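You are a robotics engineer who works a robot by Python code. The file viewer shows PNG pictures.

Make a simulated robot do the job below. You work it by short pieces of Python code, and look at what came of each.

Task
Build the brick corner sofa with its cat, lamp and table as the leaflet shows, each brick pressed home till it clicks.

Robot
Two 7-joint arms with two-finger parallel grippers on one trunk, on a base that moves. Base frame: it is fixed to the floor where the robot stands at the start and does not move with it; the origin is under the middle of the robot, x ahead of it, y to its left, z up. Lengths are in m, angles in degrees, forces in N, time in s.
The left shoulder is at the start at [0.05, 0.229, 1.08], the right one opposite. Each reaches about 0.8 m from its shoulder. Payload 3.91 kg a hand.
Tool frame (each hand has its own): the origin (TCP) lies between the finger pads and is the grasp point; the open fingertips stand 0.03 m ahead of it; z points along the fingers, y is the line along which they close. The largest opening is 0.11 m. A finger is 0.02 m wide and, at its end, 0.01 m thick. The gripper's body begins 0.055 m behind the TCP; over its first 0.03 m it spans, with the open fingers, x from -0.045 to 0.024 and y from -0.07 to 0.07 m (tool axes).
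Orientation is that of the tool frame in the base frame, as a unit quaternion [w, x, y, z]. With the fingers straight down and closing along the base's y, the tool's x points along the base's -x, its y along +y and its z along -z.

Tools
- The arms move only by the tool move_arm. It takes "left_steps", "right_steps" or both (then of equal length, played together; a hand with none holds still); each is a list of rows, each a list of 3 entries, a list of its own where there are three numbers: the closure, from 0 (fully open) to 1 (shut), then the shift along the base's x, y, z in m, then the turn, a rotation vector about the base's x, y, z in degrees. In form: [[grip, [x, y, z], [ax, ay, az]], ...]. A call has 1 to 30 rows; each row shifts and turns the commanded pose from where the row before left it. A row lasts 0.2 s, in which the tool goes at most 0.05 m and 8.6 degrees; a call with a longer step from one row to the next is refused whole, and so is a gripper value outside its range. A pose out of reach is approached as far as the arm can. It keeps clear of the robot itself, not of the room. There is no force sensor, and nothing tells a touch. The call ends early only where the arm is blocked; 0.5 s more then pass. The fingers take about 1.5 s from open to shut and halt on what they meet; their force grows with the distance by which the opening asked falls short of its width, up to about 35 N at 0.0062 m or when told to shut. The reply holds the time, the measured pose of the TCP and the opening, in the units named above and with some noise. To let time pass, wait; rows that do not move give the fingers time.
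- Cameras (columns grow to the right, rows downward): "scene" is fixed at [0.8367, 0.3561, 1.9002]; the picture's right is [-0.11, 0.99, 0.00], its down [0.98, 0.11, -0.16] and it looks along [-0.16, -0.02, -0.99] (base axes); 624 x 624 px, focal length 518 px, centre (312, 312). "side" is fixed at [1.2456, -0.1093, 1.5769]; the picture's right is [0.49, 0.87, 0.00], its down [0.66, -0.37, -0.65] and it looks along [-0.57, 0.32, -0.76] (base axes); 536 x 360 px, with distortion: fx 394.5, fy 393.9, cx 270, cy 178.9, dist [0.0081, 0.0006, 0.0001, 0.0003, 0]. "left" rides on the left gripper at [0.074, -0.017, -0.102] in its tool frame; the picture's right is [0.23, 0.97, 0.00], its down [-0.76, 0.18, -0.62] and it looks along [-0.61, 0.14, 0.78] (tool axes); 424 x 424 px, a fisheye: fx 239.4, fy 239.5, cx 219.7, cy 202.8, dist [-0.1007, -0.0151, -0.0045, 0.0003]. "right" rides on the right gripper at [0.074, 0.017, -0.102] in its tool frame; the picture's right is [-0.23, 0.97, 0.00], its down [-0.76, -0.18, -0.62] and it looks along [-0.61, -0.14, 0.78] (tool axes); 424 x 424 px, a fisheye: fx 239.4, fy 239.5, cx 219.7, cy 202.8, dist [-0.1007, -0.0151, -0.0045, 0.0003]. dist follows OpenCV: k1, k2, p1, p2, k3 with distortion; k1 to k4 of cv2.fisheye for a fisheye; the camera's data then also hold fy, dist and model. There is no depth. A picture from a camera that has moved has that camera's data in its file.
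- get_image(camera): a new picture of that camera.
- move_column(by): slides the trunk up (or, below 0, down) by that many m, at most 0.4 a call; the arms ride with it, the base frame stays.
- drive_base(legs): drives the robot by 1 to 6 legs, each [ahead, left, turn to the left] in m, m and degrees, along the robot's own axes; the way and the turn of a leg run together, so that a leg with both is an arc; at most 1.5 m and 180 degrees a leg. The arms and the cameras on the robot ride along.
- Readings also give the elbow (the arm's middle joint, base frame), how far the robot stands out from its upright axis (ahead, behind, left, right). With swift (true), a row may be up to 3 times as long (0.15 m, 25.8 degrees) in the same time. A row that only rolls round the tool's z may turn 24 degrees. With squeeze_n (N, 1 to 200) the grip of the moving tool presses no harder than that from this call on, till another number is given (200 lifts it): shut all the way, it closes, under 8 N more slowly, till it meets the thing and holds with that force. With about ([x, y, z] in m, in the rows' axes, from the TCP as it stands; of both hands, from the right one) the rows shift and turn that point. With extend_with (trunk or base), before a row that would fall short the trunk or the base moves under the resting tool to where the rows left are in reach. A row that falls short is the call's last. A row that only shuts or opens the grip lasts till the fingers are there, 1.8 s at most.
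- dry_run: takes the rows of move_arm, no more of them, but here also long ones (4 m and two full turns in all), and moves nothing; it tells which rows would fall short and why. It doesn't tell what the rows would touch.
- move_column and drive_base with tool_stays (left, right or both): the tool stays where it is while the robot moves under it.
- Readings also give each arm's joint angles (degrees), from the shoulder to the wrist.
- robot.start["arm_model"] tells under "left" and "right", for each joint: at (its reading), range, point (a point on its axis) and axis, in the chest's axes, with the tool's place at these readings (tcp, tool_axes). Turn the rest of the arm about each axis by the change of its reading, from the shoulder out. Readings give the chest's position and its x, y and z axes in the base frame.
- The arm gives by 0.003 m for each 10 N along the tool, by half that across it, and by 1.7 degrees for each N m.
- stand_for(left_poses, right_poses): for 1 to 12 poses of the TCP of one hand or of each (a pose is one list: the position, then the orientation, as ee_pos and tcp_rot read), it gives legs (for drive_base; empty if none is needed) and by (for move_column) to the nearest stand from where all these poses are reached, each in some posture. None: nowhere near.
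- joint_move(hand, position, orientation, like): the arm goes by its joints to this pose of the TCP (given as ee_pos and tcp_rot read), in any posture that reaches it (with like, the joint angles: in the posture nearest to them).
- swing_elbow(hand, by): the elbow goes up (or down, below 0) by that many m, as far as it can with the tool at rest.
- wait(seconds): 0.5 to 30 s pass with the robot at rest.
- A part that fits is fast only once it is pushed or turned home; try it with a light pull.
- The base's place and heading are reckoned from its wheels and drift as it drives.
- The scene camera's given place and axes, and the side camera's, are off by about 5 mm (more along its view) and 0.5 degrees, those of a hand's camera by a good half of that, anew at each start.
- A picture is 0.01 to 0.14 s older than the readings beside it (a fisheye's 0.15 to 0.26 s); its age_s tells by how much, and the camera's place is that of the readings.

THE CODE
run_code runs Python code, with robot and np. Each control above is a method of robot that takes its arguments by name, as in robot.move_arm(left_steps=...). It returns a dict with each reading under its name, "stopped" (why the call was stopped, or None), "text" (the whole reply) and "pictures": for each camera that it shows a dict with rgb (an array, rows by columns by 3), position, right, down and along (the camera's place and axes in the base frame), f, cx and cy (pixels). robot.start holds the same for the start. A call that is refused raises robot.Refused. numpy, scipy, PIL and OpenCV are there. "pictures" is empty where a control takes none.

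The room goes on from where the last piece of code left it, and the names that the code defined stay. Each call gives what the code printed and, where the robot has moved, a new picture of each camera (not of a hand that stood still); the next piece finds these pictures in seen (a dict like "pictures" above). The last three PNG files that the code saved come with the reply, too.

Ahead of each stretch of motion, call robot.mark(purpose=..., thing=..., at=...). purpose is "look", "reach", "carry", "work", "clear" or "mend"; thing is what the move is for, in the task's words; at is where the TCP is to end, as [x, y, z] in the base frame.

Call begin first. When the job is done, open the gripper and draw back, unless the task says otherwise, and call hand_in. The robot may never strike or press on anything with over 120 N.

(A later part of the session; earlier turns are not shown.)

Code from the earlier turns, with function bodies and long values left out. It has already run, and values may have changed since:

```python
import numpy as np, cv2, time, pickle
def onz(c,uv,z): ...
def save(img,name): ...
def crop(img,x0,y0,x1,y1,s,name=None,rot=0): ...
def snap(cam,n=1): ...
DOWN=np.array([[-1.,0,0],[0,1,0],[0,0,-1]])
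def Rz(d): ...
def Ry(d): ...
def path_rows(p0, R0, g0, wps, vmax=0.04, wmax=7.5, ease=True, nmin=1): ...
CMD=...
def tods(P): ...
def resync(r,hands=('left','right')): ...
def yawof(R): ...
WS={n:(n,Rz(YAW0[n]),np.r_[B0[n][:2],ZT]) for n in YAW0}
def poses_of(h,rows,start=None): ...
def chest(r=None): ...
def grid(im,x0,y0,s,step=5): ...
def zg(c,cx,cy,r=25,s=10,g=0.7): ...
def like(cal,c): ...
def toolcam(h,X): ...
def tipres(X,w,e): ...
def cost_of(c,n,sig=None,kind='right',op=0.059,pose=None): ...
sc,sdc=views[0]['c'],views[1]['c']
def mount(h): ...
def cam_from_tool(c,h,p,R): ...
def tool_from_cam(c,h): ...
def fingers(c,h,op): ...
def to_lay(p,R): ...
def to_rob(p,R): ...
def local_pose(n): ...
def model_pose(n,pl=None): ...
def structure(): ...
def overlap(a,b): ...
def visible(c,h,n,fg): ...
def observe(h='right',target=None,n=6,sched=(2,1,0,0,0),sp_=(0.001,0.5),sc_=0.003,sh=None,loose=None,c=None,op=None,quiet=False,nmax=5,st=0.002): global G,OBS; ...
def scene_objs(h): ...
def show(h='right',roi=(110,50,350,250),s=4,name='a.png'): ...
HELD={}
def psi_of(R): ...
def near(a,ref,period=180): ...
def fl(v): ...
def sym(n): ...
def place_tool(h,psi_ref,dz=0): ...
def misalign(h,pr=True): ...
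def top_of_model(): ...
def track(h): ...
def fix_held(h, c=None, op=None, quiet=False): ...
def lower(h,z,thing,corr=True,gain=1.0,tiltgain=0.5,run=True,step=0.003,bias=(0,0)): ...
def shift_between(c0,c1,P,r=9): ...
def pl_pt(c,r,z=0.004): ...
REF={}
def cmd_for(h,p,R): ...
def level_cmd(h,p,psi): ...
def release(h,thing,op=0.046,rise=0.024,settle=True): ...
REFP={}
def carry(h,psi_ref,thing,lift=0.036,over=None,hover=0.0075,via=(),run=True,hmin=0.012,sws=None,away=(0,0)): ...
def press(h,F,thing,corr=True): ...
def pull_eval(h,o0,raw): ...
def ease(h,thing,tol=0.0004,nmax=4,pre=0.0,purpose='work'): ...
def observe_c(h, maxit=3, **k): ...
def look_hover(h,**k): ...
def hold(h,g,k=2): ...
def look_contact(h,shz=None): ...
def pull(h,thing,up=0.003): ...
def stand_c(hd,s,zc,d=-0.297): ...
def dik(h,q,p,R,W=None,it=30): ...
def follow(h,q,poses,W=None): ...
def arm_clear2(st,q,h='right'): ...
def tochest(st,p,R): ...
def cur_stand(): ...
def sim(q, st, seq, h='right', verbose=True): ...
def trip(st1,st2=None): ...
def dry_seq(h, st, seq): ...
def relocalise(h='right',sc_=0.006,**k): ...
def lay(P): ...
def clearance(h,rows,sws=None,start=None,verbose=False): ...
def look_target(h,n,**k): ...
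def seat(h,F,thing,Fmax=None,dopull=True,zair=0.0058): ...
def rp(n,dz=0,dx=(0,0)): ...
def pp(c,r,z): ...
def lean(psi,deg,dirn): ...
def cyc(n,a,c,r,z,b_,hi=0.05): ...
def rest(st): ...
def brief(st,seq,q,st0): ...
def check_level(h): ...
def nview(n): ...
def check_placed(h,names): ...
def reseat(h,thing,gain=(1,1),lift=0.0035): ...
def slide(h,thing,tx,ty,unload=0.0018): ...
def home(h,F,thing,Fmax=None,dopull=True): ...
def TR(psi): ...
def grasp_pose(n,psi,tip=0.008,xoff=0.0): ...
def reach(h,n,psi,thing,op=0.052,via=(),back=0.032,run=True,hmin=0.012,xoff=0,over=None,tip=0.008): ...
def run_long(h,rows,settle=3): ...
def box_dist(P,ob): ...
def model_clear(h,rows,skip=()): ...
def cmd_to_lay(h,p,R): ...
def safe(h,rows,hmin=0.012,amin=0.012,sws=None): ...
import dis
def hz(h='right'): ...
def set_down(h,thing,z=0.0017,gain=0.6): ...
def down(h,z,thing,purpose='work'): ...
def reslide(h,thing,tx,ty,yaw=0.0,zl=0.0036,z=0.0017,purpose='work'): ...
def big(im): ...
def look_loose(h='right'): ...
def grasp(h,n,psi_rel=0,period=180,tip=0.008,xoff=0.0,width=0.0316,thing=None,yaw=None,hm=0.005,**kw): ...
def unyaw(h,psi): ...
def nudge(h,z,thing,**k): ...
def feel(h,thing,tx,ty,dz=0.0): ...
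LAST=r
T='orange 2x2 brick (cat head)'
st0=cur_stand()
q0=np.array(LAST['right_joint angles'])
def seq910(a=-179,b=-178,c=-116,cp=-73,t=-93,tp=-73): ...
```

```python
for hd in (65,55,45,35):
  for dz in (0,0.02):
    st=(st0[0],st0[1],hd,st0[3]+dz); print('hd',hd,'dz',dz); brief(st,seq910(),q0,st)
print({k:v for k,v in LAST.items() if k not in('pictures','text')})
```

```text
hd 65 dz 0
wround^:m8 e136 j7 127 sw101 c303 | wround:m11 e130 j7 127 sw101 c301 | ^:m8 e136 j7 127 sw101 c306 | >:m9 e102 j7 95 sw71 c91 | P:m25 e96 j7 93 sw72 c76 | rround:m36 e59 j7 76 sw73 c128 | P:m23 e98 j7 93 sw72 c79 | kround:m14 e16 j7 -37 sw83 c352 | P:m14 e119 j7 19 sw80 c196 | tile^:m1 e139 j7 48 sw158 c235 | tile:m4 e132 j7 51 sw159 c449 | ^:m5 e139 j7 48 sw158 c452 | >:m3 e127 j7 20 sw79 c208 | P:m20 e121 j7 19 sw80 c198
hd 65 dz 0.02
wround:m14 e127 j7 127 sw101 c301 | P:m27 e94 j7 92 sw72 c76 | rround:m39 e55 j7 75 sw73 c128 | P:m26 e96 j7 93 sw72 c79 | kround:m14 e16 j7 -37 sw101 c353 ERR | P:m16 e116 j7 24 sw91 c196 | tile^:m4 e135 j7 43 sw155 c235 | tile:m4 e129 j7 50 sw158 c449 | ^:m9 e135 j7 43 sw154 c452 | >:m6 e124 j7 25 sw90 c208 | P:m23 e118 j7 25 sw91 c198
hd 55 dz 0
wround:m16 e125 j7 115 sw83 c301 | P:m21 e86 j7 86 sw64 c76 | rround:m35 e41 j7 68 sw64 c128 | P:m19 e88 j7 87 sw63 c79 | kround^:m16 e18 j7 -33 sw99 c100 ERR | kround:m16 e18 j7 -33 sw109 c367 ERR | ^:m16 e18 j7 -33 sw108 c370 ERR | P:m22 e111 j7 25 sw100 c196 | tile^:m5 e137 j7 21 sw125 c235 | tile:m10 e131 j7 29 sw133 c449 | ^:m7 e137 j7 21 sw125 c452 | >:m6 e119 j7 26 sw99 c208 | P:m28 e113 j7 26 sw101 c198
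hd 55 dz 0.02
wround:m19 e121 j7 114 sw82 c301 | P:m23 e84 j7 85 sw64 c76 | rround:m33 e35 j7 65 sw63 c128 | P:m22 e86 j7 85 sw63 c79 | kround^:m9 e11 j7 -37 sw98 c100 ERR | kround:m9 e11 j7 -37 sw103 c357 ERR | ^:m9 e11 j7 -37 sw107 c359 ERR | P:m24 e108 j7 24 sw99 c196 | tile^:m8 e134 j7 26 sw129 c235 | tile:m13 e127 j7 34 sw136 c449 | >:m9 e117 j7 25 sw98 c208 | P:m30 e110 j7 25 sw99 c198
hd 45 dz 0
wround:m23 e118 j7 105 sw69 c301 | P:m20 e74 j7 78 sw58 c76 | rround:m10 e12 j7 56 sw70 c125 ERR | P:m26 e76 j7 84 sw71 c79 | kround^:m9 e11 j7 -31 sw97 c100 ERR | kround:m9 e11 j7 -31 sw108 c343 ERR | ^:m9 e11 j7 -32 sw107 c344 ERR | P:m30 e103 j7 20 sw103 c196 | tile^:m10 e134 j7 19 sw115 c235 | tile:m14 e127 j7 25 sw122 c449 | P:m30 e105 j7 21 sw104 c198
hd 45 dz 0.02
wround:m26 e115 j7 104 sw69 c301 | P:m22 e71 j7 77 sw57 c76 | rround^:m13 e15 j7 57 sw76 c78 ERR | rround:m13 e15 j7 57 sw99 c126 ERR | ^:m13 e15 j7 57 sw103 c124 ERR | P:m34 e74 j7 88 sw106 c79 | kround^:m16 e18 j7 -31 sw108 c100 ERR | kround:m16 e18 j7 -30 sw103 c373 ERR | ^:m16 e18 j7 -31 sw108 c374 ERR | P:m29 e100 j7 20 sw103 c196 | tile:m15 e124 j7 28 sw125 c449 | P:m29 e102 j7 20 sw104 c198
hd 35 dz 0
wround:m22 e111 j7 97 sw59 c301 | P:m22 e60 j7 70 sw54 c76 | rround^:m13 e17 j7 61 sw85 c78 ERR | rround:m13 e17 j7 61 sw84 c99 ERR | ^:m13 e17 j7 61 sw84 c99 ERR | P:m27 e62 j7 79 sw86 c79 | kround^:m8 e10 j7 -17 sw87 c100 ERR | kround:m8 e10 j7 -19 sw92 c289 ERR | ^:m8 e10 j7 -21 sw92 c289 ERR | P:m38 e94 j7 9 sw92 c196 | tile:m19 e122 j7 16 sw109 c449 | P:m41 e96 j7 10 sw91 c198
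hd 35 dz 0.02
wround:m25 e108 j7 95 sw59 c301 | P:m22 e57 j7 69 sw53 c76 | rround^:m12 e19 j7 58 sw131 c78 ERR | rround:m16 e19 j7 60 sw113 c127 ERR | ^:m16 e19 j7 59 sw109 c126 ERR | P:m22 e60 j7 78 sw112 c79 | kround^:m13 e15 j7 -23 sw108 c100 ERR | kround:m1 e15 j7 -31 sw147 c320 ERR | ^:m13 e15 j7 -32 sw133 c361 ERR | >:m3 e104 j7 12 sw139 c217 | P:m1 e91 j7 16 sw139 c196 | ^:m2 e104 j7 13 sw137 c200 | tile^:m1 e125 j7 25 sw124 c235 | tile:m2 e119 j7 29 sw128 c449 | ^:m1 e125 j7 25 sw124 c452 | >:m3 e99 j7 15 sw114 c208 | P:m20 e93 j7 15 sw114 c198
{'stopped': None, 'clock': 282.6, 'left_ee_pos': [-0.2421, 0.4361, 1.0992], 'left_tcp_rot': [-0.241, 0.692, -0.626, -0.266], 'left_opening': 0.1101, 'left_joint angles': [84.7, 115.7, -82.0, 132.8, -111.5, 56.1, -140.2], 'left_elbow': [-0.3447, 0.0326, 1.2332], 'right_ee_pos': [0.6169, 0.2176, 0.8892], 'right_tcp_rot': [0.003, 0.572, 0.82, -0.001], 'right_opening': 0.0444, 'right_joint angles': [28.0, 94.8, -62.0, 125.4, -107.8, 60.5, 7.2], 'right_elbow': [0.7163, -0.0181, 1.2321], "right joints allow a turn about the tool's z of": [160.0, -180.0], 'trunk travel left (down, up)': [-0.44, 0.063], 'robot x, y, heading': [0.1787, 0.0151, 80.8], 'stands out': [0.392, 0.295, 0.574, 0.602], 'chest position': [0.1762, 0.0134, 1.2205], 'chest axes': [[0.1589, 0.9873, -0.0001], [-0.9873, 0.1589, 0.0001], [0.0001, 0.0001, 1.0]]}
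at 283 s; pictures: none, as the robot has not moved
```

```python
def TRL(psi,L): return Rz(psi)@DOWN@Ry(-L)
def cycL(n,a,b_,L,tip,hi,lift=0.03,back=0.028):
    Ra,Rb=TRL(a,L),TRL(b_,L); off=lambda R:np.array([0,0,tip])-0.03*R[:,2]
    pa=np.r_[rp(n)[:2],0.7605]+off(Ra); t=model_pose(n)[2]; pb=np.r_[to_rob(t,np.eye(3))[0][:2],t[2]-0.0045]+off(Rb)
    return [(n+'h',pa-Ra[:,2]*back,Ra),(n,pa,Ra),('l',pa+[0,0,lift],Ra),('o',np.r_[pb[:2],0.7605+0.03+tip+hi],Rb),('P',pb,Rb),('r',pb+[0,0,0.025],Rb)]
for dz in (0,0.025):
  st=(st0[0],st0[1],st0[2],st0[3]+dz)
  for Lw,Lk,Lt in ((0,0,0),(8,8,8),(12,0,12)):
    seq=cycL('wround',-179,-163,Lw,0.008,0.075)+cycL('rround',-178,-163,0,0.008,0.095)+cycL('kround',-117,-163,Lk,0.008,0.04)+cycL('tile',-184,-163,Lt,0.003,0.045)
    print('dz',dz,'leans',Lw,Lk,Lt); sim(q0,st,seq)
```

```text
dz 0 leans 0 0 0
wroundh: sw139 m4 c184 | wround: sw140 m9 c301 | l: sw139 m4 c304 | o: sw91 m5 c75 | P: sw92 m35 c71 | r: sw91 m32 c76 | rroundh: sw98 m35 c67 | rround: sw99 m51 c133 | l: sw98 m48 c126 | o: sw90 m30 c70 | P: sw91 m33 c74 | r: sw90 m30 c82 | kroundh: sw129 m31 c86 | kround: sw130 m36 c368 | l: sw129 m43 c380 | o: sw104 m11 c198 | P: sw105 m17 c193 | r: sw104 m13 c197 | tileh: sw169 m0 c216 ERR7 | tile: sw169 m1 c427 ERR19 | l: sw169 m1 c427 ERR6 | o: sw111 m2 c199 | P: sw114 m14 c195 | r: sw111 m11 c200 | 
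dz 0 leans 8 8 8
wroundh: sw143 m8 c183 | wround: sw143 m12 c299 | l: sw142 m7 c301 | o: sw92 m8 c63 | P: sw93 m40 c60 | r: sw92 m37 c63 | rroundh: sw98 m41 c64 | rround: sw99 m51 c133 | l: sw98 m48 c126 | o: sw90 m30 c70 | P: sw91 m33 c74 | r: sw90 m30 c82 | kroundh: sw116 m27 c85 | kround: sw116 m17 c320 | l: sw118 m30 c352 | o: sw107 m16 c185 | P: sw108 m21 c180 | r: sw107 m17 c184 | tileh: sw178 m1 c204 | tile: sw178 m0 c427 | l: sw177 m3 c427 | o: sw109 m6 c185 | P: sw111 m18 c182 | r: sw109 m15 c186 | 
dz 0 leans 12 0 12
wroundh: sw144 m11 c182 | wround: sw145 m15 c299 | l: sw144 m10 c301 | o: sw92 m11 c60 | P: sw93 m43 c57 | r: sw92 m40 c60 | rroundh: sw97 m42 c64 | rround: sw98 m51 c133 | l: sw97 m48 c126 | o: sw90 m30 c70 | P: sw91 m33 c74 | r: sw90 m30 c82 | kroundh: sw129 m31 c86 | kround: sw130 m36 c368 | l: sw129 m43 c380 | o: sw104 m11 c198 | P: sw105 m17 c193 | r: sw104 m13 c197 | tileh: sw-178 m0 c215 | tile: sw-178 m0 c427 | l: sw-178 m3 c427 | o: sw108 m6 c179 | P: sw108 m21 c176 | r: sw108 m17 c179 | 
dz 0.025 leans 0 0 0
wroundh: sw140 m8 c189 | wround: sw140 m8 c301 | l: sw140 m8 c304 | o: sw92 m9 c75 | P: sw93 m38 c71 | r: sw92 m35 c76 | rroundh: sw98 m38 c67 | rround: sw99 m54 c133 | l: sw98 m51 c126 | o: sw91 m33 c70 | P: sw92 m36 c74 | r: sw91 m33 c82 | kroundh: sw129 m33 c86 | kround: sw128 m28 c356 | l: sw129 m38 c374 | o: sw104 m15 c198 | P: sw105 m21 c193 | r: sw104 m17 c197 | tileh: sw168 m3 c216 ERR72 | tile: sw171 m0 c396 ERR46 | l: sw171 m0 c415 ERR32 | o: sw110 m2 c199 | P: sw112 m18 c195 | r: sw110 m14 c200 | 
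dz 0.025 leans 8 8 8
wroundh: sw144 m12 c188 | wround: sw144 m17 c299 | l: sw143 m12 c301 | o: sw93 m13 c63 | P: sw94 m43 c60 | r: sw93 m40 c63 | rroundh: sw99 m43 c64 | rround: sw99 m54 c133 | l: sw99 m51 c126 | o: sw91 m33 c70 | P: sw92 m36 c74 | r: sw91 m33 c82 | kroundh: sw114 m14 c85 | kround: sw120 m14 c315 ERR7 | l: sw120 m20 c334 | o: sw108 m19 c185 | P: sw109 m25 c180 | r: sw109 m21 c184 | tileh: sw178 m0 c204 | tile: sw178 m0 c437 ERR14 | l: sw178 m0 c437 | o: sw113 m3 c185 | P: sw115 m22 c182 | r: sw113 m18 c186 | 
dz 0.025 leans 12 0 12
wroundh: sw145 m15 c187 | wround: sw145 m19 c299 | l: sw145 m14 c301 | o: sw93 m15 c60 | P: sw94 m46 c57 | r: sw93 m43 c60 | rroundh: sw99 m45 c64 | rround: sw99 m54 c133 | l: sw98 m51 c126 | o: sw91 m33 c70 | P: sw92 m36 c74 | r: sw91 m33 c82 | kroundh: sw129 m33 c86 | kround: sw128 m28 c356 | l: sw129 m38 c374 | o: sw104 m15 c198 | P: sw105 m21 c193 | r: sw105 m17 c197 | tileh: sw-178 m0 c215 | tile: sw-178 m0 c436 ERR12 | l: sw-178 m0 c437 | o: sw111 m4 c179 | P: sw112 m25 c176 | r: sw111 m21 c179 |
at 283 s; pictures: none, as the robot has not moved
```

```python
T='white round brick (lamp foot)'; LEAN=0
rows=reach('right','wround',-144,T,run=False,over=0.1,back=0.026)
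model_clear('right',rows); clearance('right',rows,verbose=True); print(robot.dry_run(right_steps=rows[:30])['text'])
p,Rt=grasp_pose('wround',-144); pc,Rc=level_cmd('right',p,-144); pe,Re,ge=poses_of('right',rows)[-1]
t=model_pose('wround')[2]; pb,Rb_=level_cmd('right',t+[0,0,0.038],-128)
rows2=rows+path_rows(pe,Re,ge,[(pc,Rc,ge)],nmin=2)+path_rows(pc,Rc,ge,[(pc+[0,0,0.03],Rc,ge),(np.array([0.6,0.13,0.90]),Rc,ge),(pb+[0,0,0.05],Rb_,ge),(pb,Rb_,ge)])
print(len(rows2)); clearance('right',rows2,verbose=True); print(robot.dry_run(right_steps=rows2[:30])['text'])
```

```text
clear hand 108 arm 193 rows 14
psi -70 -> -144
fingers to bricks [12, 11, 11, 17, 27, 42, 58, 64, 71, 71, 53, 35, 21, 14]
hand [108 119 133 149 167 186 206 228 250 262 265 268 271 273] arm [193 203 216 228 241 255 268 281 289 297 305 311 313 314] margin 0 q end [  82   99 -147  140 -148   53  105] sw 130
right hand would fall short: row 9, 10 (row 9: joint 4 at its end (1 is at the shoulder); short by 0.015 m and 8.0 degrees; another posture of the arm reaches the last pose; with extend_with the robot looks for a place from which the rows are in reach)
28
hand [108 119 133 149 167 186 206 228 250 262 265 268 271 273 272 271 272 268
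 256 245 221 185 150 115  78  48  48  48] arm [193 203 216 228 241 255 268 281 289 297 305 311 313 314 312 310 312 309
 296 284 260 225 190 156 123  93  84  81] margin 0 q end [  82   70 -115  109 -105   60   72] sw 109
right hand would fall short: row 9, 10 (row 9: joint 4 at its end (1 is at the shoulder); short by 0.015 m and 8.0 degrees; another posture of the arm reaches the last pose; with extend_with the robot looks for a place from which the rows are in reach)
at 283 s; pictures: scene, side
```

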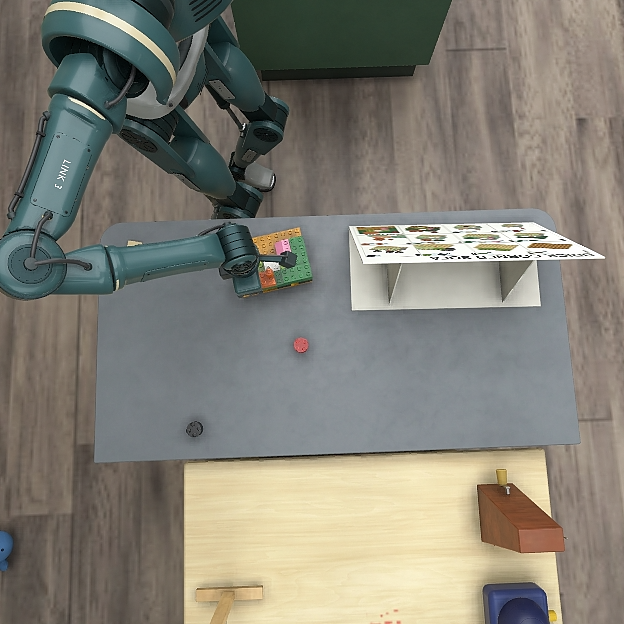

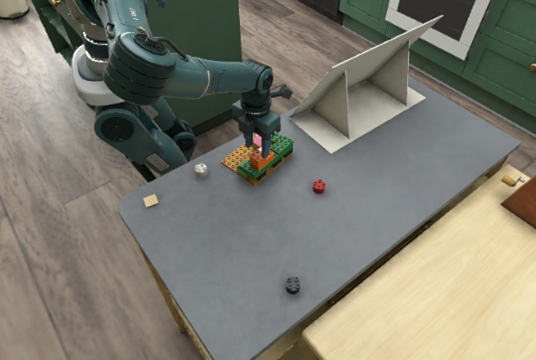

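```python
out=sim(q0,st0,cycL('wround',-179,-163,0,0.008,0.075)[:2],verbose=False); print(type(out),out)
print(stand_c(81,0.205,1.22,-0.294), st0, tods(np.array([st0[0],st0[1],0])))
```

```text
<class 'tuple'> (array([  18.10744364,   90.09278794,  -88.91367886,  135.11326139,
       -153.80049741,   48.11472045,  151.65896563]), (np.float64(0.1762), np.float64(0.0134), np.float64(80.85699434812078), np.float64(1.2205)), [('wroundh', np.float64(3.991424456286552), np.float64(0.1837984665658052), np.float64(1.1866883586897359e-09)), ('wround', np.float64(8.886738610080613), np.float64(0.30065490585574894), np.float64(2.1443954945077337e-10))])
(np.float64(0.17721580000000006), np.float64(0.013882499999999992), 89.4, 1.22) (np.float64(0.1762), np.float64(0.0134), np.float64(80.85699434812078), np.float64(1.2205)) (np.float64(-0.29508434), np.float64(0.20467721999999997))
at 283 s; pictures: none, as the robot has not moved
```

```python
import time as _t
t0=_t.time(); res=[]
def seqall(Lk=0,kp=-117,kq=-163):
    return cycL('wround',-144,-128,0,0.008,0.075)+cycL('rround',-144,-128,0,0.008,0.095)+cycL('kround',kp,kq,Lk,0.008,0.04)+cycL('tile',-184,-163,0,0.003,0.045)
for hd in (40,50,60):
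  for s in (0.205,0.245,0.285):
    for zc in (1.19,1.22):
      st=stand_c(hd-8.4,s,zc,-0.295)
      q,_,o_=sim(q0,st,seqall(0),verbose=False)
      g=lambda i,j:(round(min(x[1] for x in o_[i:j])),round(max(x[3] for x in o_[i:j])*1e3),round(min(x[2] for x in o_[i:j])*1e3))
      print(hd,s,zc,'w',g(0,6),'r',g(6,12),'k',g(12,18),'t',g(18,24))
print(_t.time()-t0)
```

```text
40 0.205 1.19 w (15, 0, 71) r (17, 21, 67) k (6, 237, 86) t (6, 272, 336)
40 0.205 1.22 w (16, 0, 71) r (15, 28, 67) k (14, 59, 86) t (0, 0, 195)
40 0.245 1.19 w (14, 0, 71) r (15, 0, 67) k (10, 41, 86) t (10, 0, 195)
40 0.245 1.22 w (16, 0, 71) r (15, 6, 67) k (19, 53, 86) t (14, 0, 195)
40 0.285 1.19 w (12, 0, 71) r (14, 0, 67) k (12, 35, 86) t (8, 0, 195)
40 0.285 1.22 w (15, 0, 71) r (17, 0, 67) k (14, 44, 86) t (14, 0, 195)
50 0.205 1.19 w (13, 0, 71) r (15, 0, 67) k (11, 21, 86) t (6, 0, 195)
50 0.205 1.22 w (15, 0, 71) r (19, 0, 67) k (11, 29, 86) t (11, 0, 195)
50 0.245 1.19 w (9, 0, 71) r (15, 0, 67) k (16, 15, 86) t (6, 0, 195)
50 0.245 1.22 w (13, 0, 71) r (19, 0, 67) k (12, 22, 86) t (10, 0, 195)
50 0.285 1.19 w (6, 0, 71) r (16, 0, 67) k (9, 9, 86) t (5, 0, 195)
50 0.285 1.22 w (11, 0, 71) r (19, 0, 67) k (18, 18, 86) t (10, 0, 195)
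60 0.205 1.19 w (7, 0, 71) r (17, 0, 67) k (15, 0, 86) t (3, 0, 195)
60 0.205 1.22 w (12, 0, 71) r (21, 0, 67) k (13, 7, 86) t (7, 0, 195)
60 0.245 1.19 w (4, 0, 71) r (18, 0, 67) k (15, 0, 86) t (2, 0, 195)
60 0.245 1.22 w (8, 0, 71) r (22, 0, 67) k (8, 2, 86) t (6, 0, 195)
60 0.285 1.19 w (2, 0, 71) r (21, 0, 67) k (10, 0, 86) t (1, 0, 195)
60 0.285 1.22 w (6, 0, 71) r (25, 0, 67) k (12, 0, 86) t (1, 0, 195)
12.286256074905396
at 283 s; pictures: none, as the robot has not moved
```

```python
Lc=snap('left',3); save(cv2.resize(np.clip(Lc['rgb'],0,255).astype(np.uint8),None,fx=2,fy=2),'a.png')
S=snap('scene',4); S2=dict(sc); S2['rgb']=S['rgb']; crop(S['rgb'],20,0,470,260,2,'b.png')
for uv,z in [((262,79),0),((414,75),0),((258,69),0.1),((434,63),0.1),((262,176),0.08),((235,210),0.1),((275,125),0.2)]: print(uv,z,np.round(onz(S2,np.array(uv,float),z),3))
print(np.round(Lc['position'],3),np.round(Lc['along'],2))
for Lk in (-12,-15):
  st=(st0[0],st0[1],51,st0[3]); sim(q0,st,seqall(Lk,-160,-116))
```

```text
(262, 79) 0 [-0.374  0.033  0.   ]
(414, 75) 0 [-0.46   0.634  0.   ]
(258, 69) 0.1 [-0.349  0.03   0.1  ]
(434, 63) 0.1 [-0.45   0.691  0.1  ]
(262, 176) 0.08 [0.065 0.095 0.08 ]
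(235, 210) 0.1 [0.213 0.017 0.1  ]
(275, 125) 0.2 [-0.077  0.134  0.2  ]
[-0.213  0.314  1.126] [-0.24  0.96 -0.17]
wroundh: sw77 m15 c304 | wround: sw78 m22 c301 | l: sw77 m17 c304 | o: sw62 m20 c75 | P: sw62 m24 c71 | r: sw62 m21 c76 | rroundh: sw62 m23 c67 | rround: sw62 m27 c132 | l: sw62 m35 c126 | o: sw61 m19 c70 | P: sw62 m22 c74 | r: sw61 m19 c82 | kroundh: sw71 m20 c88 | kround: sw69 m24 c375 | l: sw70 m34 c383 | o: sw66 m22 c239 | P: sw66 m19 c236 | r: sw66 m21 c240 | tileh: sw124 m10 c255 | tile: sw123 m15 c449 | l: sw124 m10 c451 | o: sw59 m10 c199 | P: sw59 m22 c195 | r: sw59 m19 c200 | 
wroundh: sw77 m15 c304 | wround: sw78 m22 c301 | l: sw77 m17 c304 | o: sw62 m20 c75 | P: sw62 m24 c71 | r: sw62 m21 c76 | rroundh: sw62 m23 c67 | rround: sw62 m27 c132 | l: sw62 m35 c126 | o: sw61 m19 c70 | P: sw62 m22 c74 | r: sw61 m19 c82 | kroundh: sw73 m20 c88 | kround: sw71 m33 c381 | l: sw72 m41 c384 | o: sw66 m19 c249 | P: sw66 m15 c246 | r: sw66 m18 c250 | tileh: sw124 m10 c266 | tile: sw123 m15 c449 | l: sw124 m10 c451 | o: sw59 m10 c199 | P: sw59 m22 c195 | r: sw59 m19 c200 |
at 283 s; pictures: a.png, b.png
```

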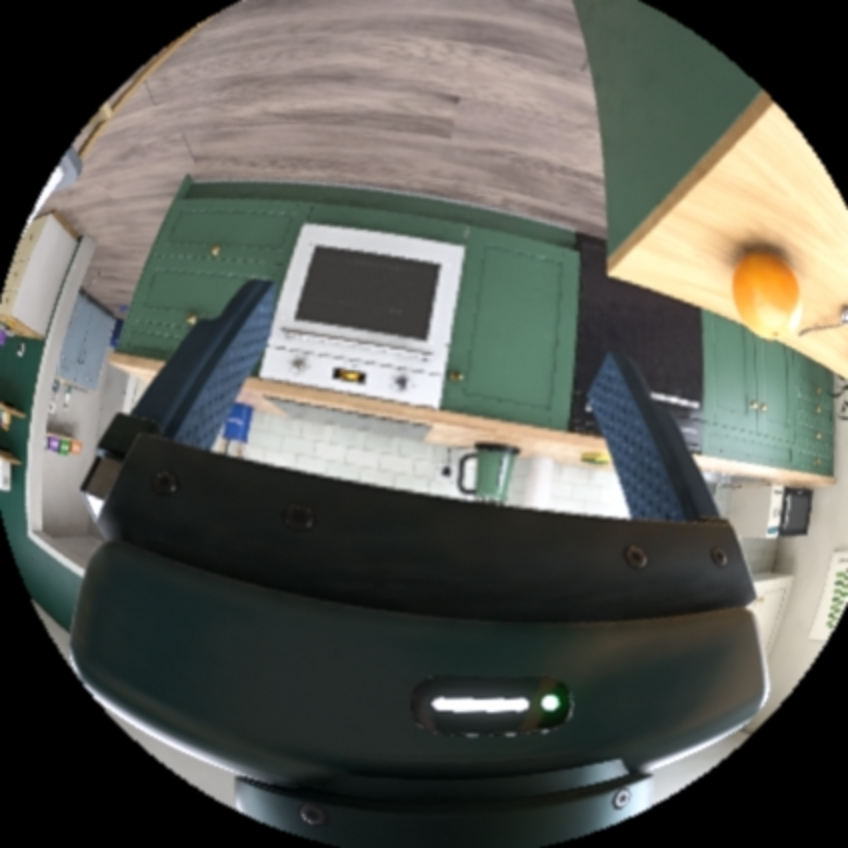

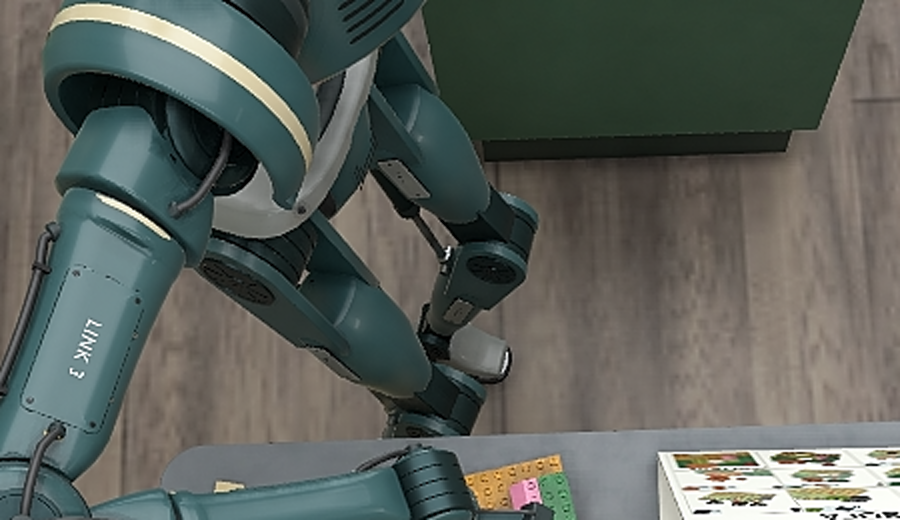

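```python
for f in (relocalise,resync):
    print(f.__name__,' '.join((str(i.argrepr)) if i.argrepr else i.opname for i in dis.get_instructions(f) if i.opname not in('CACHE','PUSH_NULL','RESUME','PRECALL')))
c_,_=chest(); p=CMD['right'][0]
for a in range(0,-31,-3):
    pr=c_+Rz(a)@(p-c_); pl,Rl=cmd_to_lay('right',pr,Rz(a)@CMD['right'][1]); op=0.044
    F=np.array([[x,s*(op/2+y),.03] for s in(-1,1) for x in(-.01,0,.01) for y in(0,.01)])@Rl.T+pl
    print(a,round(min(box_dist(F,o).min() for o in structure())*1e3),end='; ')
print(np.round(pr,3))
```

```text
relocalise snap + NULL h 6 CALL raw toolpose + NULL raw, h CALL UNPACK_SEQUENCE pr_, Rr np array + NULL|self LAST h '_ee_pos' + BINARY_SUBSCR CALL ee q2R + NULL LAST h '_tcp_rot' + BINARY_SUBSCR CALL Re pr_, ee + 2 / BUILD_LIST (0.0005, 0.0003, -0.0003) LIST_EXTEND + TR + NULL psi_of + NULL Re CALL CALL CMD h BINARY_SUBSCR 2 BINARY_SUBSCR BUILD_LIST CMD h STORE_SUBSCR WS 'plate' BINARY_SUBSCR pl observe + NULL h BUILD_TUPLE raw, sc_ (5, 4, 3, 2, 1.5, 0.8, 0, 0, 0) 8 ('c', 'sc_', 'sched', 'nmax') BUILD_CONST_KEY_MAP k DICT_MERGE CALL_FUNCTION_EX o, o REF h STORE_SUBSCR o WS 'plate' BINARY_SUBSCR BUILD_TUPLE REFP h STORE_SUBSCR track + NULL h CALL POP_TOP o RETURN_VALUE
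resync hands GET_ITER to L2 h np array + NULL|self r, h '_ee_pos' + BINARY_SUBSCR CALL q2R + NULL r, h '_tcp_rot' + BINARY_SUBSCR CALL CMD h BINARY_SUBSCR 2 BINARY_SUBSCR BUILD_LIST CMD h STORE_SUBSCR to L1 END_FOR POP_TOP None
0 14; -3 13; -6 26; -9 48; -12 71; -15 93; -18 113; -21 134; -24 155; -27 177; -30 199; [ 0.662 -0.028  0.89 ]
at 283 s; pictures: none, as the robot has not moved
```

```python
robot.mark(purpose='reach',thing=T,at=fl(pr))
r=robot.drive_base(legs=[[0,0,-30]]); LAST=r; print(r['text'][:900]); print(r['stopped'])
resync(r,('left',))
o=relocalise('right'); show(roi=(0,0,424,270),s=2)
```

```text
clock: 284.5
left_ee_pos: [0.0194, 0.5864, 1.0996]
left_tcp_rot: [0.3, -0.511, 0.781, 0.197]
left_opening: 0.1101
left_joint angles: [84.7, 115.7, -82.0, 132.8, -111.5, 56.2, -140.2]
left_elbow: [-0.2694, 0.2852, 1.2348]
right_ee_pos: [0.6613, -0.024, 0.8885]
right_tcp_rot: [0.002, 0.761, 0.649, -0.001]
right_opening: 0.0444
right_joint angles: [27.9, 94.8, -62.1, 125.4, -107.8, 60.4, 7.2]
right_elbow: [0.6329, -0.2785, 1.2328]
trunk travel left (down, up): [-0.441, 0.062]
robot x, y, heading: [0.1769, 0.0148, 51.5]
stands out: [0.392, 0.295, 0.575, 0.602]
chest position: [0.176, 0.0134, 1.2205]
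chest axes: [[0.623, 0.7822, 0.0], [-0.7822, 0.623, -0.0001], [-0.0001, 0.0001, 1.0]]
None
cam [ 0.32  5.96 -0.65  0.01 -0.39  0.92] sd [1.05 1.52 0.8  0.26 0.23 0.24] conv 0.27 | plate moved [ 0.25 -0.64  0.21] sd [0.75 0.52 0.28] | loose {'tile': [-0.29, 0.52, 0.49], 'wround': [0.2, -0.35, -0.66]}
G [-1.28 -5.35  2.79 -0.98] gy [ 0.01 -0.39 -0.33] tool [ 0.6543 -0.0318  0.8931] rep-cmd [-1.1 -0.9  1.2]
vis-cmd [-6.9  -7.55  4.  ] [-0.29 -0.47 -0.34] swivel 112
at 284 s; pictures: scene, right, left, side, a.png
```

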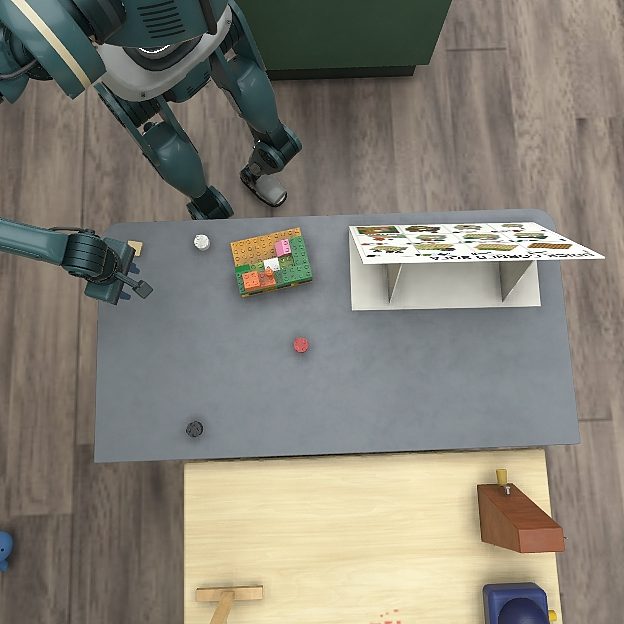

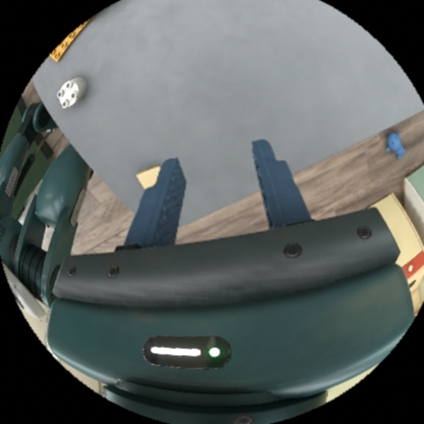

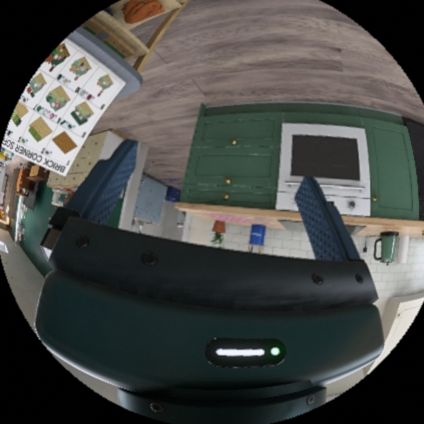

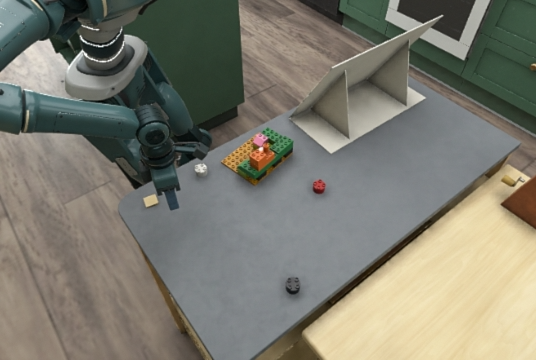

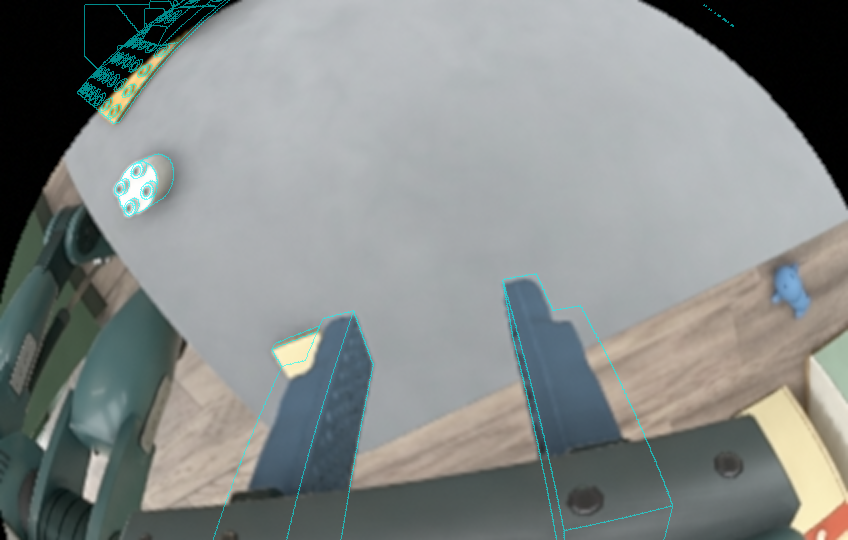

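```python
rows=reach('right','wround',-144,T,run=False,over=0.06,back=0.03)
mf,_=model_clear('right',rows); clearance('right',rows,verbose=True); tx=robot.dry_run(right_steps=rows[:30])['text']; print(tx)
assert 'every' in tx and mf>0.008
r=reach('right','wround',-144,T,over=0.06,back=0.03); look_target('right','wround'); show()
```

```text
clear hand 273 arm 314 rows 9
psi -99 -> -144
fingers to bricks [101, 98, 83, 63, 48, 41, 32, 22, 17]
hand [355 345 333 323 313 299 284 277 273] arm [420 405 387 370 354 338 325 318 314] margin 13 q end [  26   61  -65  128 -132   82   78] sw 79
every row is in reach
clear hand 273 arm 314 rows 9
psi -99 -> -144
t 287.0 right pos [0.531  0.0846 0.8282] err mm [-2.4  0.6 -0.8] rot err [-0.36  0.    0.02] open 0.0513 J [25.4, 60.4, -63.9, 127.6, -132.3, 82.6, 78.0] stopped None
vis-cmd [-6.66 -6.7   3.08] [-0.11 -0.35 -0.78] swivel 78
target in tool [ 2.1 -0.1 67.1] yaw 0.7 psi -144.4
at 287 s; pictures: scene, right, side, a.png
```

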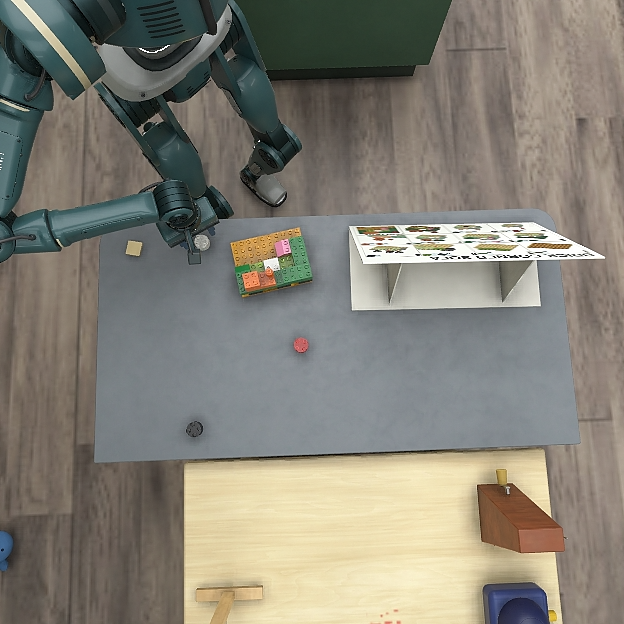

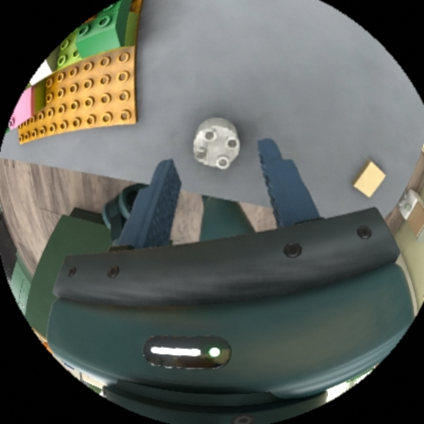

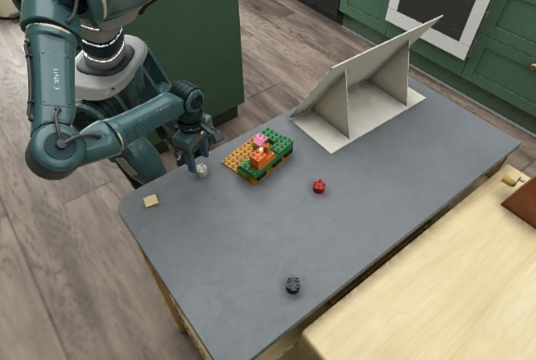

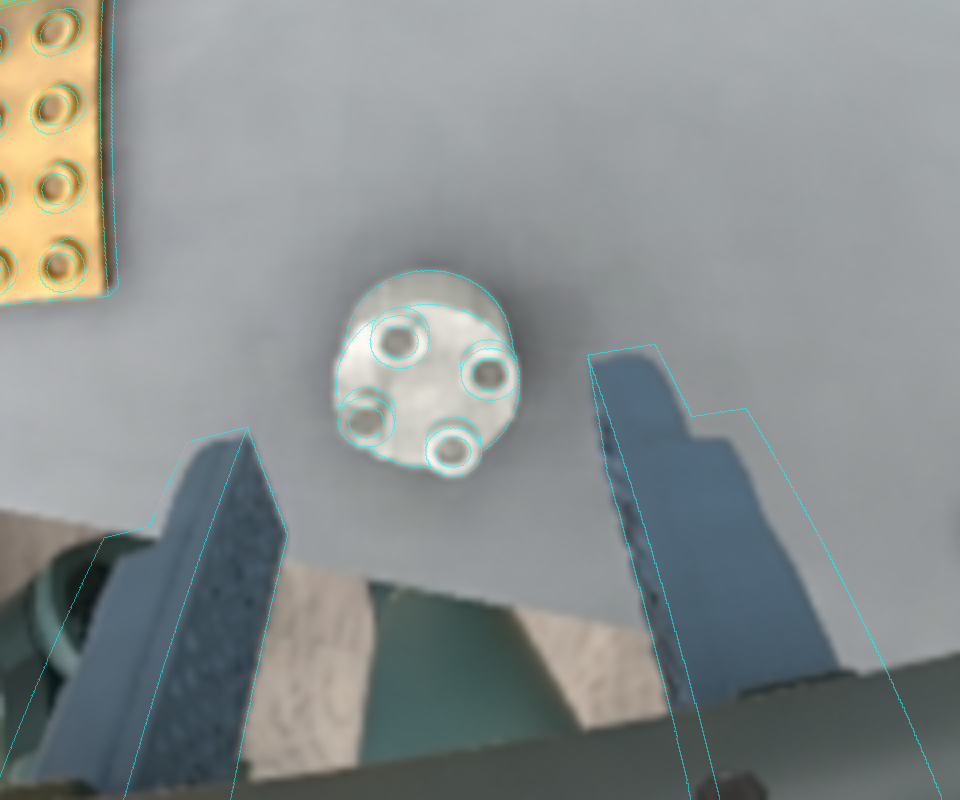

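```python
r=grasp('right','wround',yaw=yawof(WS['wround'][1])-157.5,thing=T); fix_held('right',quiet=True); track('right'); show()
REFP['right']=(REF['right'],WS['plate'])
v3=[((0.50,0.17,0.872),-150),((0.53,0.27,0.885),-143)]
for vv in ([],v3):
    rows=carry('right',-140,T,lift=0.05,hover=0.0075,over=0.085 if vv else None,via=vv,run=False)
    model_clear('right',rows); clearance('right',rows,verbose=True); print(robot.dry_run(right_steps=rows[:30])['text'])
```

```text
clear hand 271 arm 312 rows 6
t 289.0 right pos [0.5346 0.0853 0.799 ] err mm [-0.8  0.1 -0.9] rot err [-0.05  0.22  0.04] open 0.0297 J [21.5, 58.3, -63.0, 123.0, -135.5, 79.3, 88.0] stopped None
HELD wround [-0.23  0.23 37.4 ] [-1.5801e+02 -3.0000e-01 -1.3000e-01] brick moved [ 0.18 -0.83]
vis-cmd [-6.49 -7.42  2.68] [ 0.24 -0.22 -0.84] swivel 77
clear hand 45 arm 83 rows 14
psi -156 -> -138
fingers to bricks [36, 41, 53, 59, 53, 45, 29, 21, 23, 35, 39, 27, 17, 11]
held to bricks [46, 48, 56, 47, 41, 38, 23, 14, 21, 40, 33, 20, 9, 3]
hand [271 272 270 238 207 175 140 104  68  51  46  45  45  45] arm [313 315 315 284 252 222 186 150 115  98  90  86  84  83] margin 14 q end [  52   24  -64   82 -125   92   58] sw 61
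every row is in reach
clear hand 45 arm 83 rows 13
psi -156 -> -138
fingers to bricks [36, 42, 52, 56, 64, 49, 40, 35, 28, 31, 28, 17, 11]
held to bricks [46, 48, 55, 52, 56, 44, 32, 34, 30, 29, 21, 10, 3]
hand [271 272 267 234 204 169 133  98  67  50  45  45  45] arm [313 316 312 282 255 221 185 149 115  94  86  84  83] margin 14 q end [  52   24  -64   82 -125   92   58] sw 61
every row is in reach
at 289 s; pictures: scene, right, side, a.png
```

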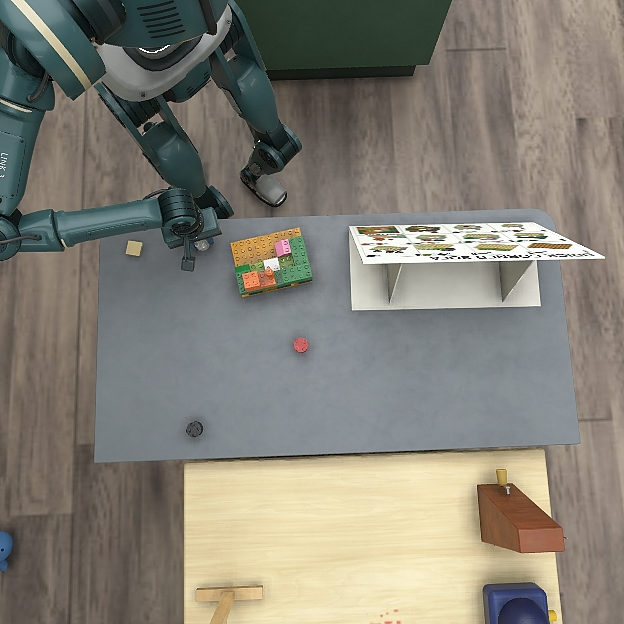

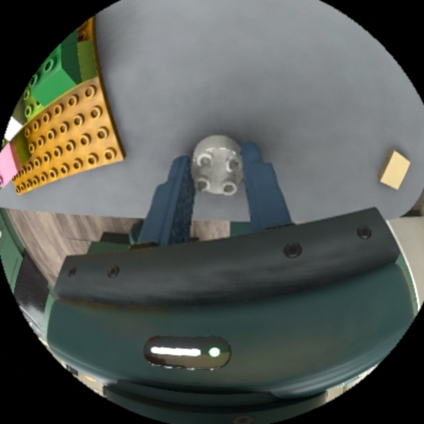

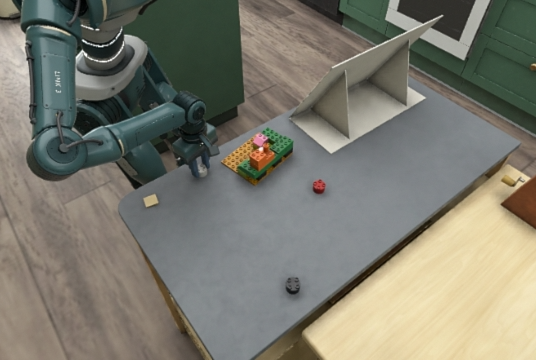

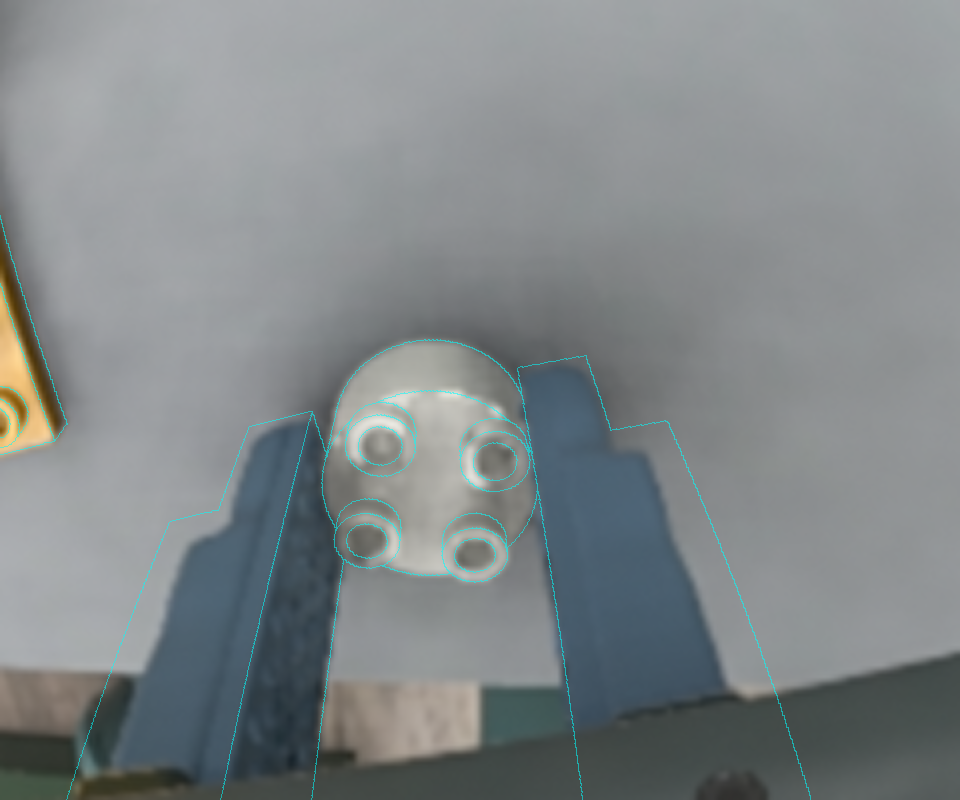

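```python
v3=[((0.528,0.2,0.875),-148)]
rows=carry('right',-140,T,lift=0.04,hover=0.0075,over=0.082,via=v3,run=False)
mf,mb=model_clear('right',rows); tx=robot.dry_run(right_steps=rows[:30])['text']; print(tx)
assert 'every' in tx and mf>0.008 and mb>0.002
r=carry('right',-140,T,lift=0.04,hover=0.0075,over=0.082,via=v3)
d,a=look_hover('right'); hz(); print(np.round(HELD['right'][2]*1e3,2)); show()
```

```text
clear hand 45 arm 83 rows 12
psi -156 -> -138
fingers to bricks [36, 42, 45, 50, 48, 42, 22, 10, 22, 28, 17, 11]
held to bricks [46, 48, 46, 43, 41, 37, 23, 11, 27, 20, 10, 3]
every row is in reach
clear hand 45 arm 83 rows 12
psi -156 -> -138
t 292.1 right pos [0.5805 0.3218 0.8578] err mm [-0.6  0.8 -0.2] rot err [-0.4   0.09 -0.11] open 0.0297 J [52.3, 24.5, -64.7, 81.9, -124.3, 92.0, 58.3] stopped None
vis-cmd [-2.23 -8.45  3.29] [-0.22  0.02 -0.98] swivel 62
MISALIGN wround xyz mm [ 0.94 -1.22  7.78] (tool axes [-0.13  1.56] ) yaw -1.04 tilt [0.21 0.55]
horizontal tool axes mm [-0.11  1.54  7.78]
[-1.000e-02  3.000e-01  3.734e+01]
at 292 s; pictures: scene, right, side, a.png
```

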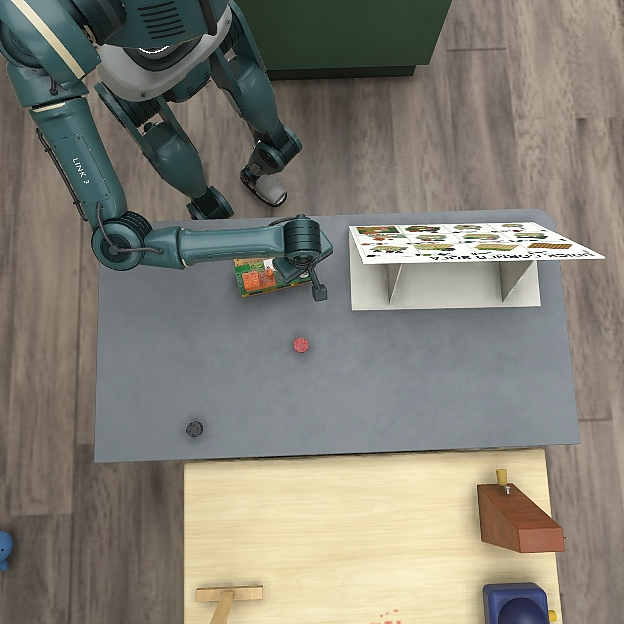

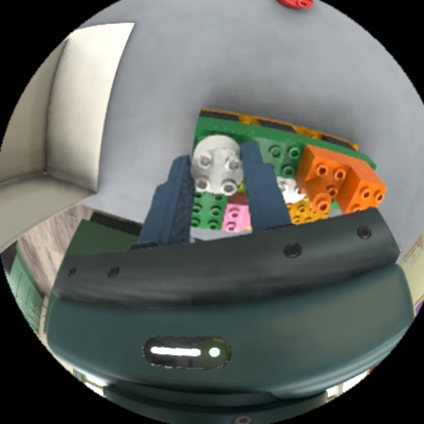

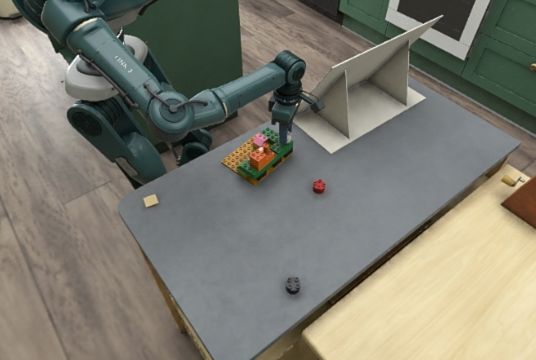

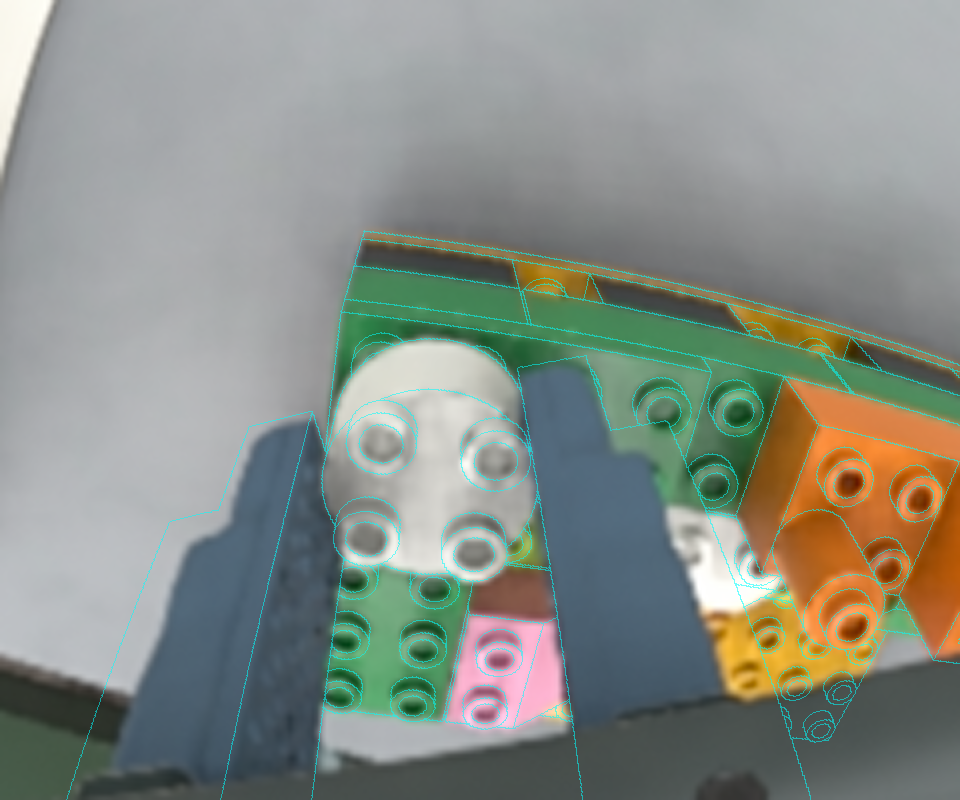

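```python
d,a=nudge('right',0.0058,T,gain=0.65,tiltgain=0.3); hz()
if np.linalg.norm(d[:2])<0.0012 and abs(a)<1:
    d,a=set_down('right',T,gain=0.65,z=0.002); hz()
print(np.round(HELD['right'][2]*1e3,2))
```

```text
t 292.8 right pos [0.5804 0.3209 0.8563] err mm [-0.1 -0.8  0.3] rot err [-0.61  0.25 -0.07] open 0.0297 J [52.2, 24.5, -65.0, 81.8, -124.3, 91.7, 57.4] stopped None
vis-cmd [-2.52 -9.35  3.22] [-0.42  0.01 -1.  ] swivel 62
MISALIGN wround xyz mm [-0.23 -1.58  5.71] (tool axes [-1.25  1.03] ) yaw 0.27 tilt [0.09 0.59]
horizontal tool axes mm [-1.23  1.01  5.71]
[-0.05  0.28 37.35]
at 293 s; pictures: scene, side
```

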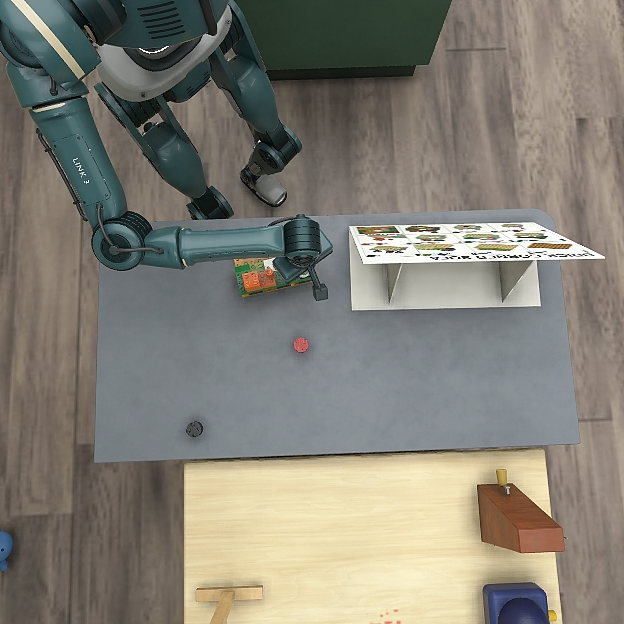

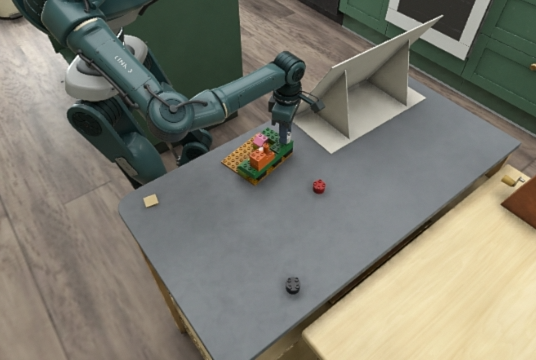

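```python
d,a=set_down('right',T,gain=0.75,z=0.0022); hz()
```

```text
t 293.7 right pos [0.579  0.3207 0.854 ] err mm [-1.6 -2.2  1.5] rot err [-0.42  0.08 -0.03] open 0.0297 J [52.2, 24.1, -65.1, 81.3, -124.6, 91.4, 57.4] stopped None
vis-cmd [-2.71 -9.01  5.36] [-0.33 -0.04 -1.08] swivel 62
MISALIGN wround xyz mm [0.28 0.15 4.35] (tool axes [0.31 0.09] ) yaw -0.38 tilt [0.09 0.48]
horizontal tool axes mm [0.31 0.07 4.35]
at 294 s; pictures: scene, side
```

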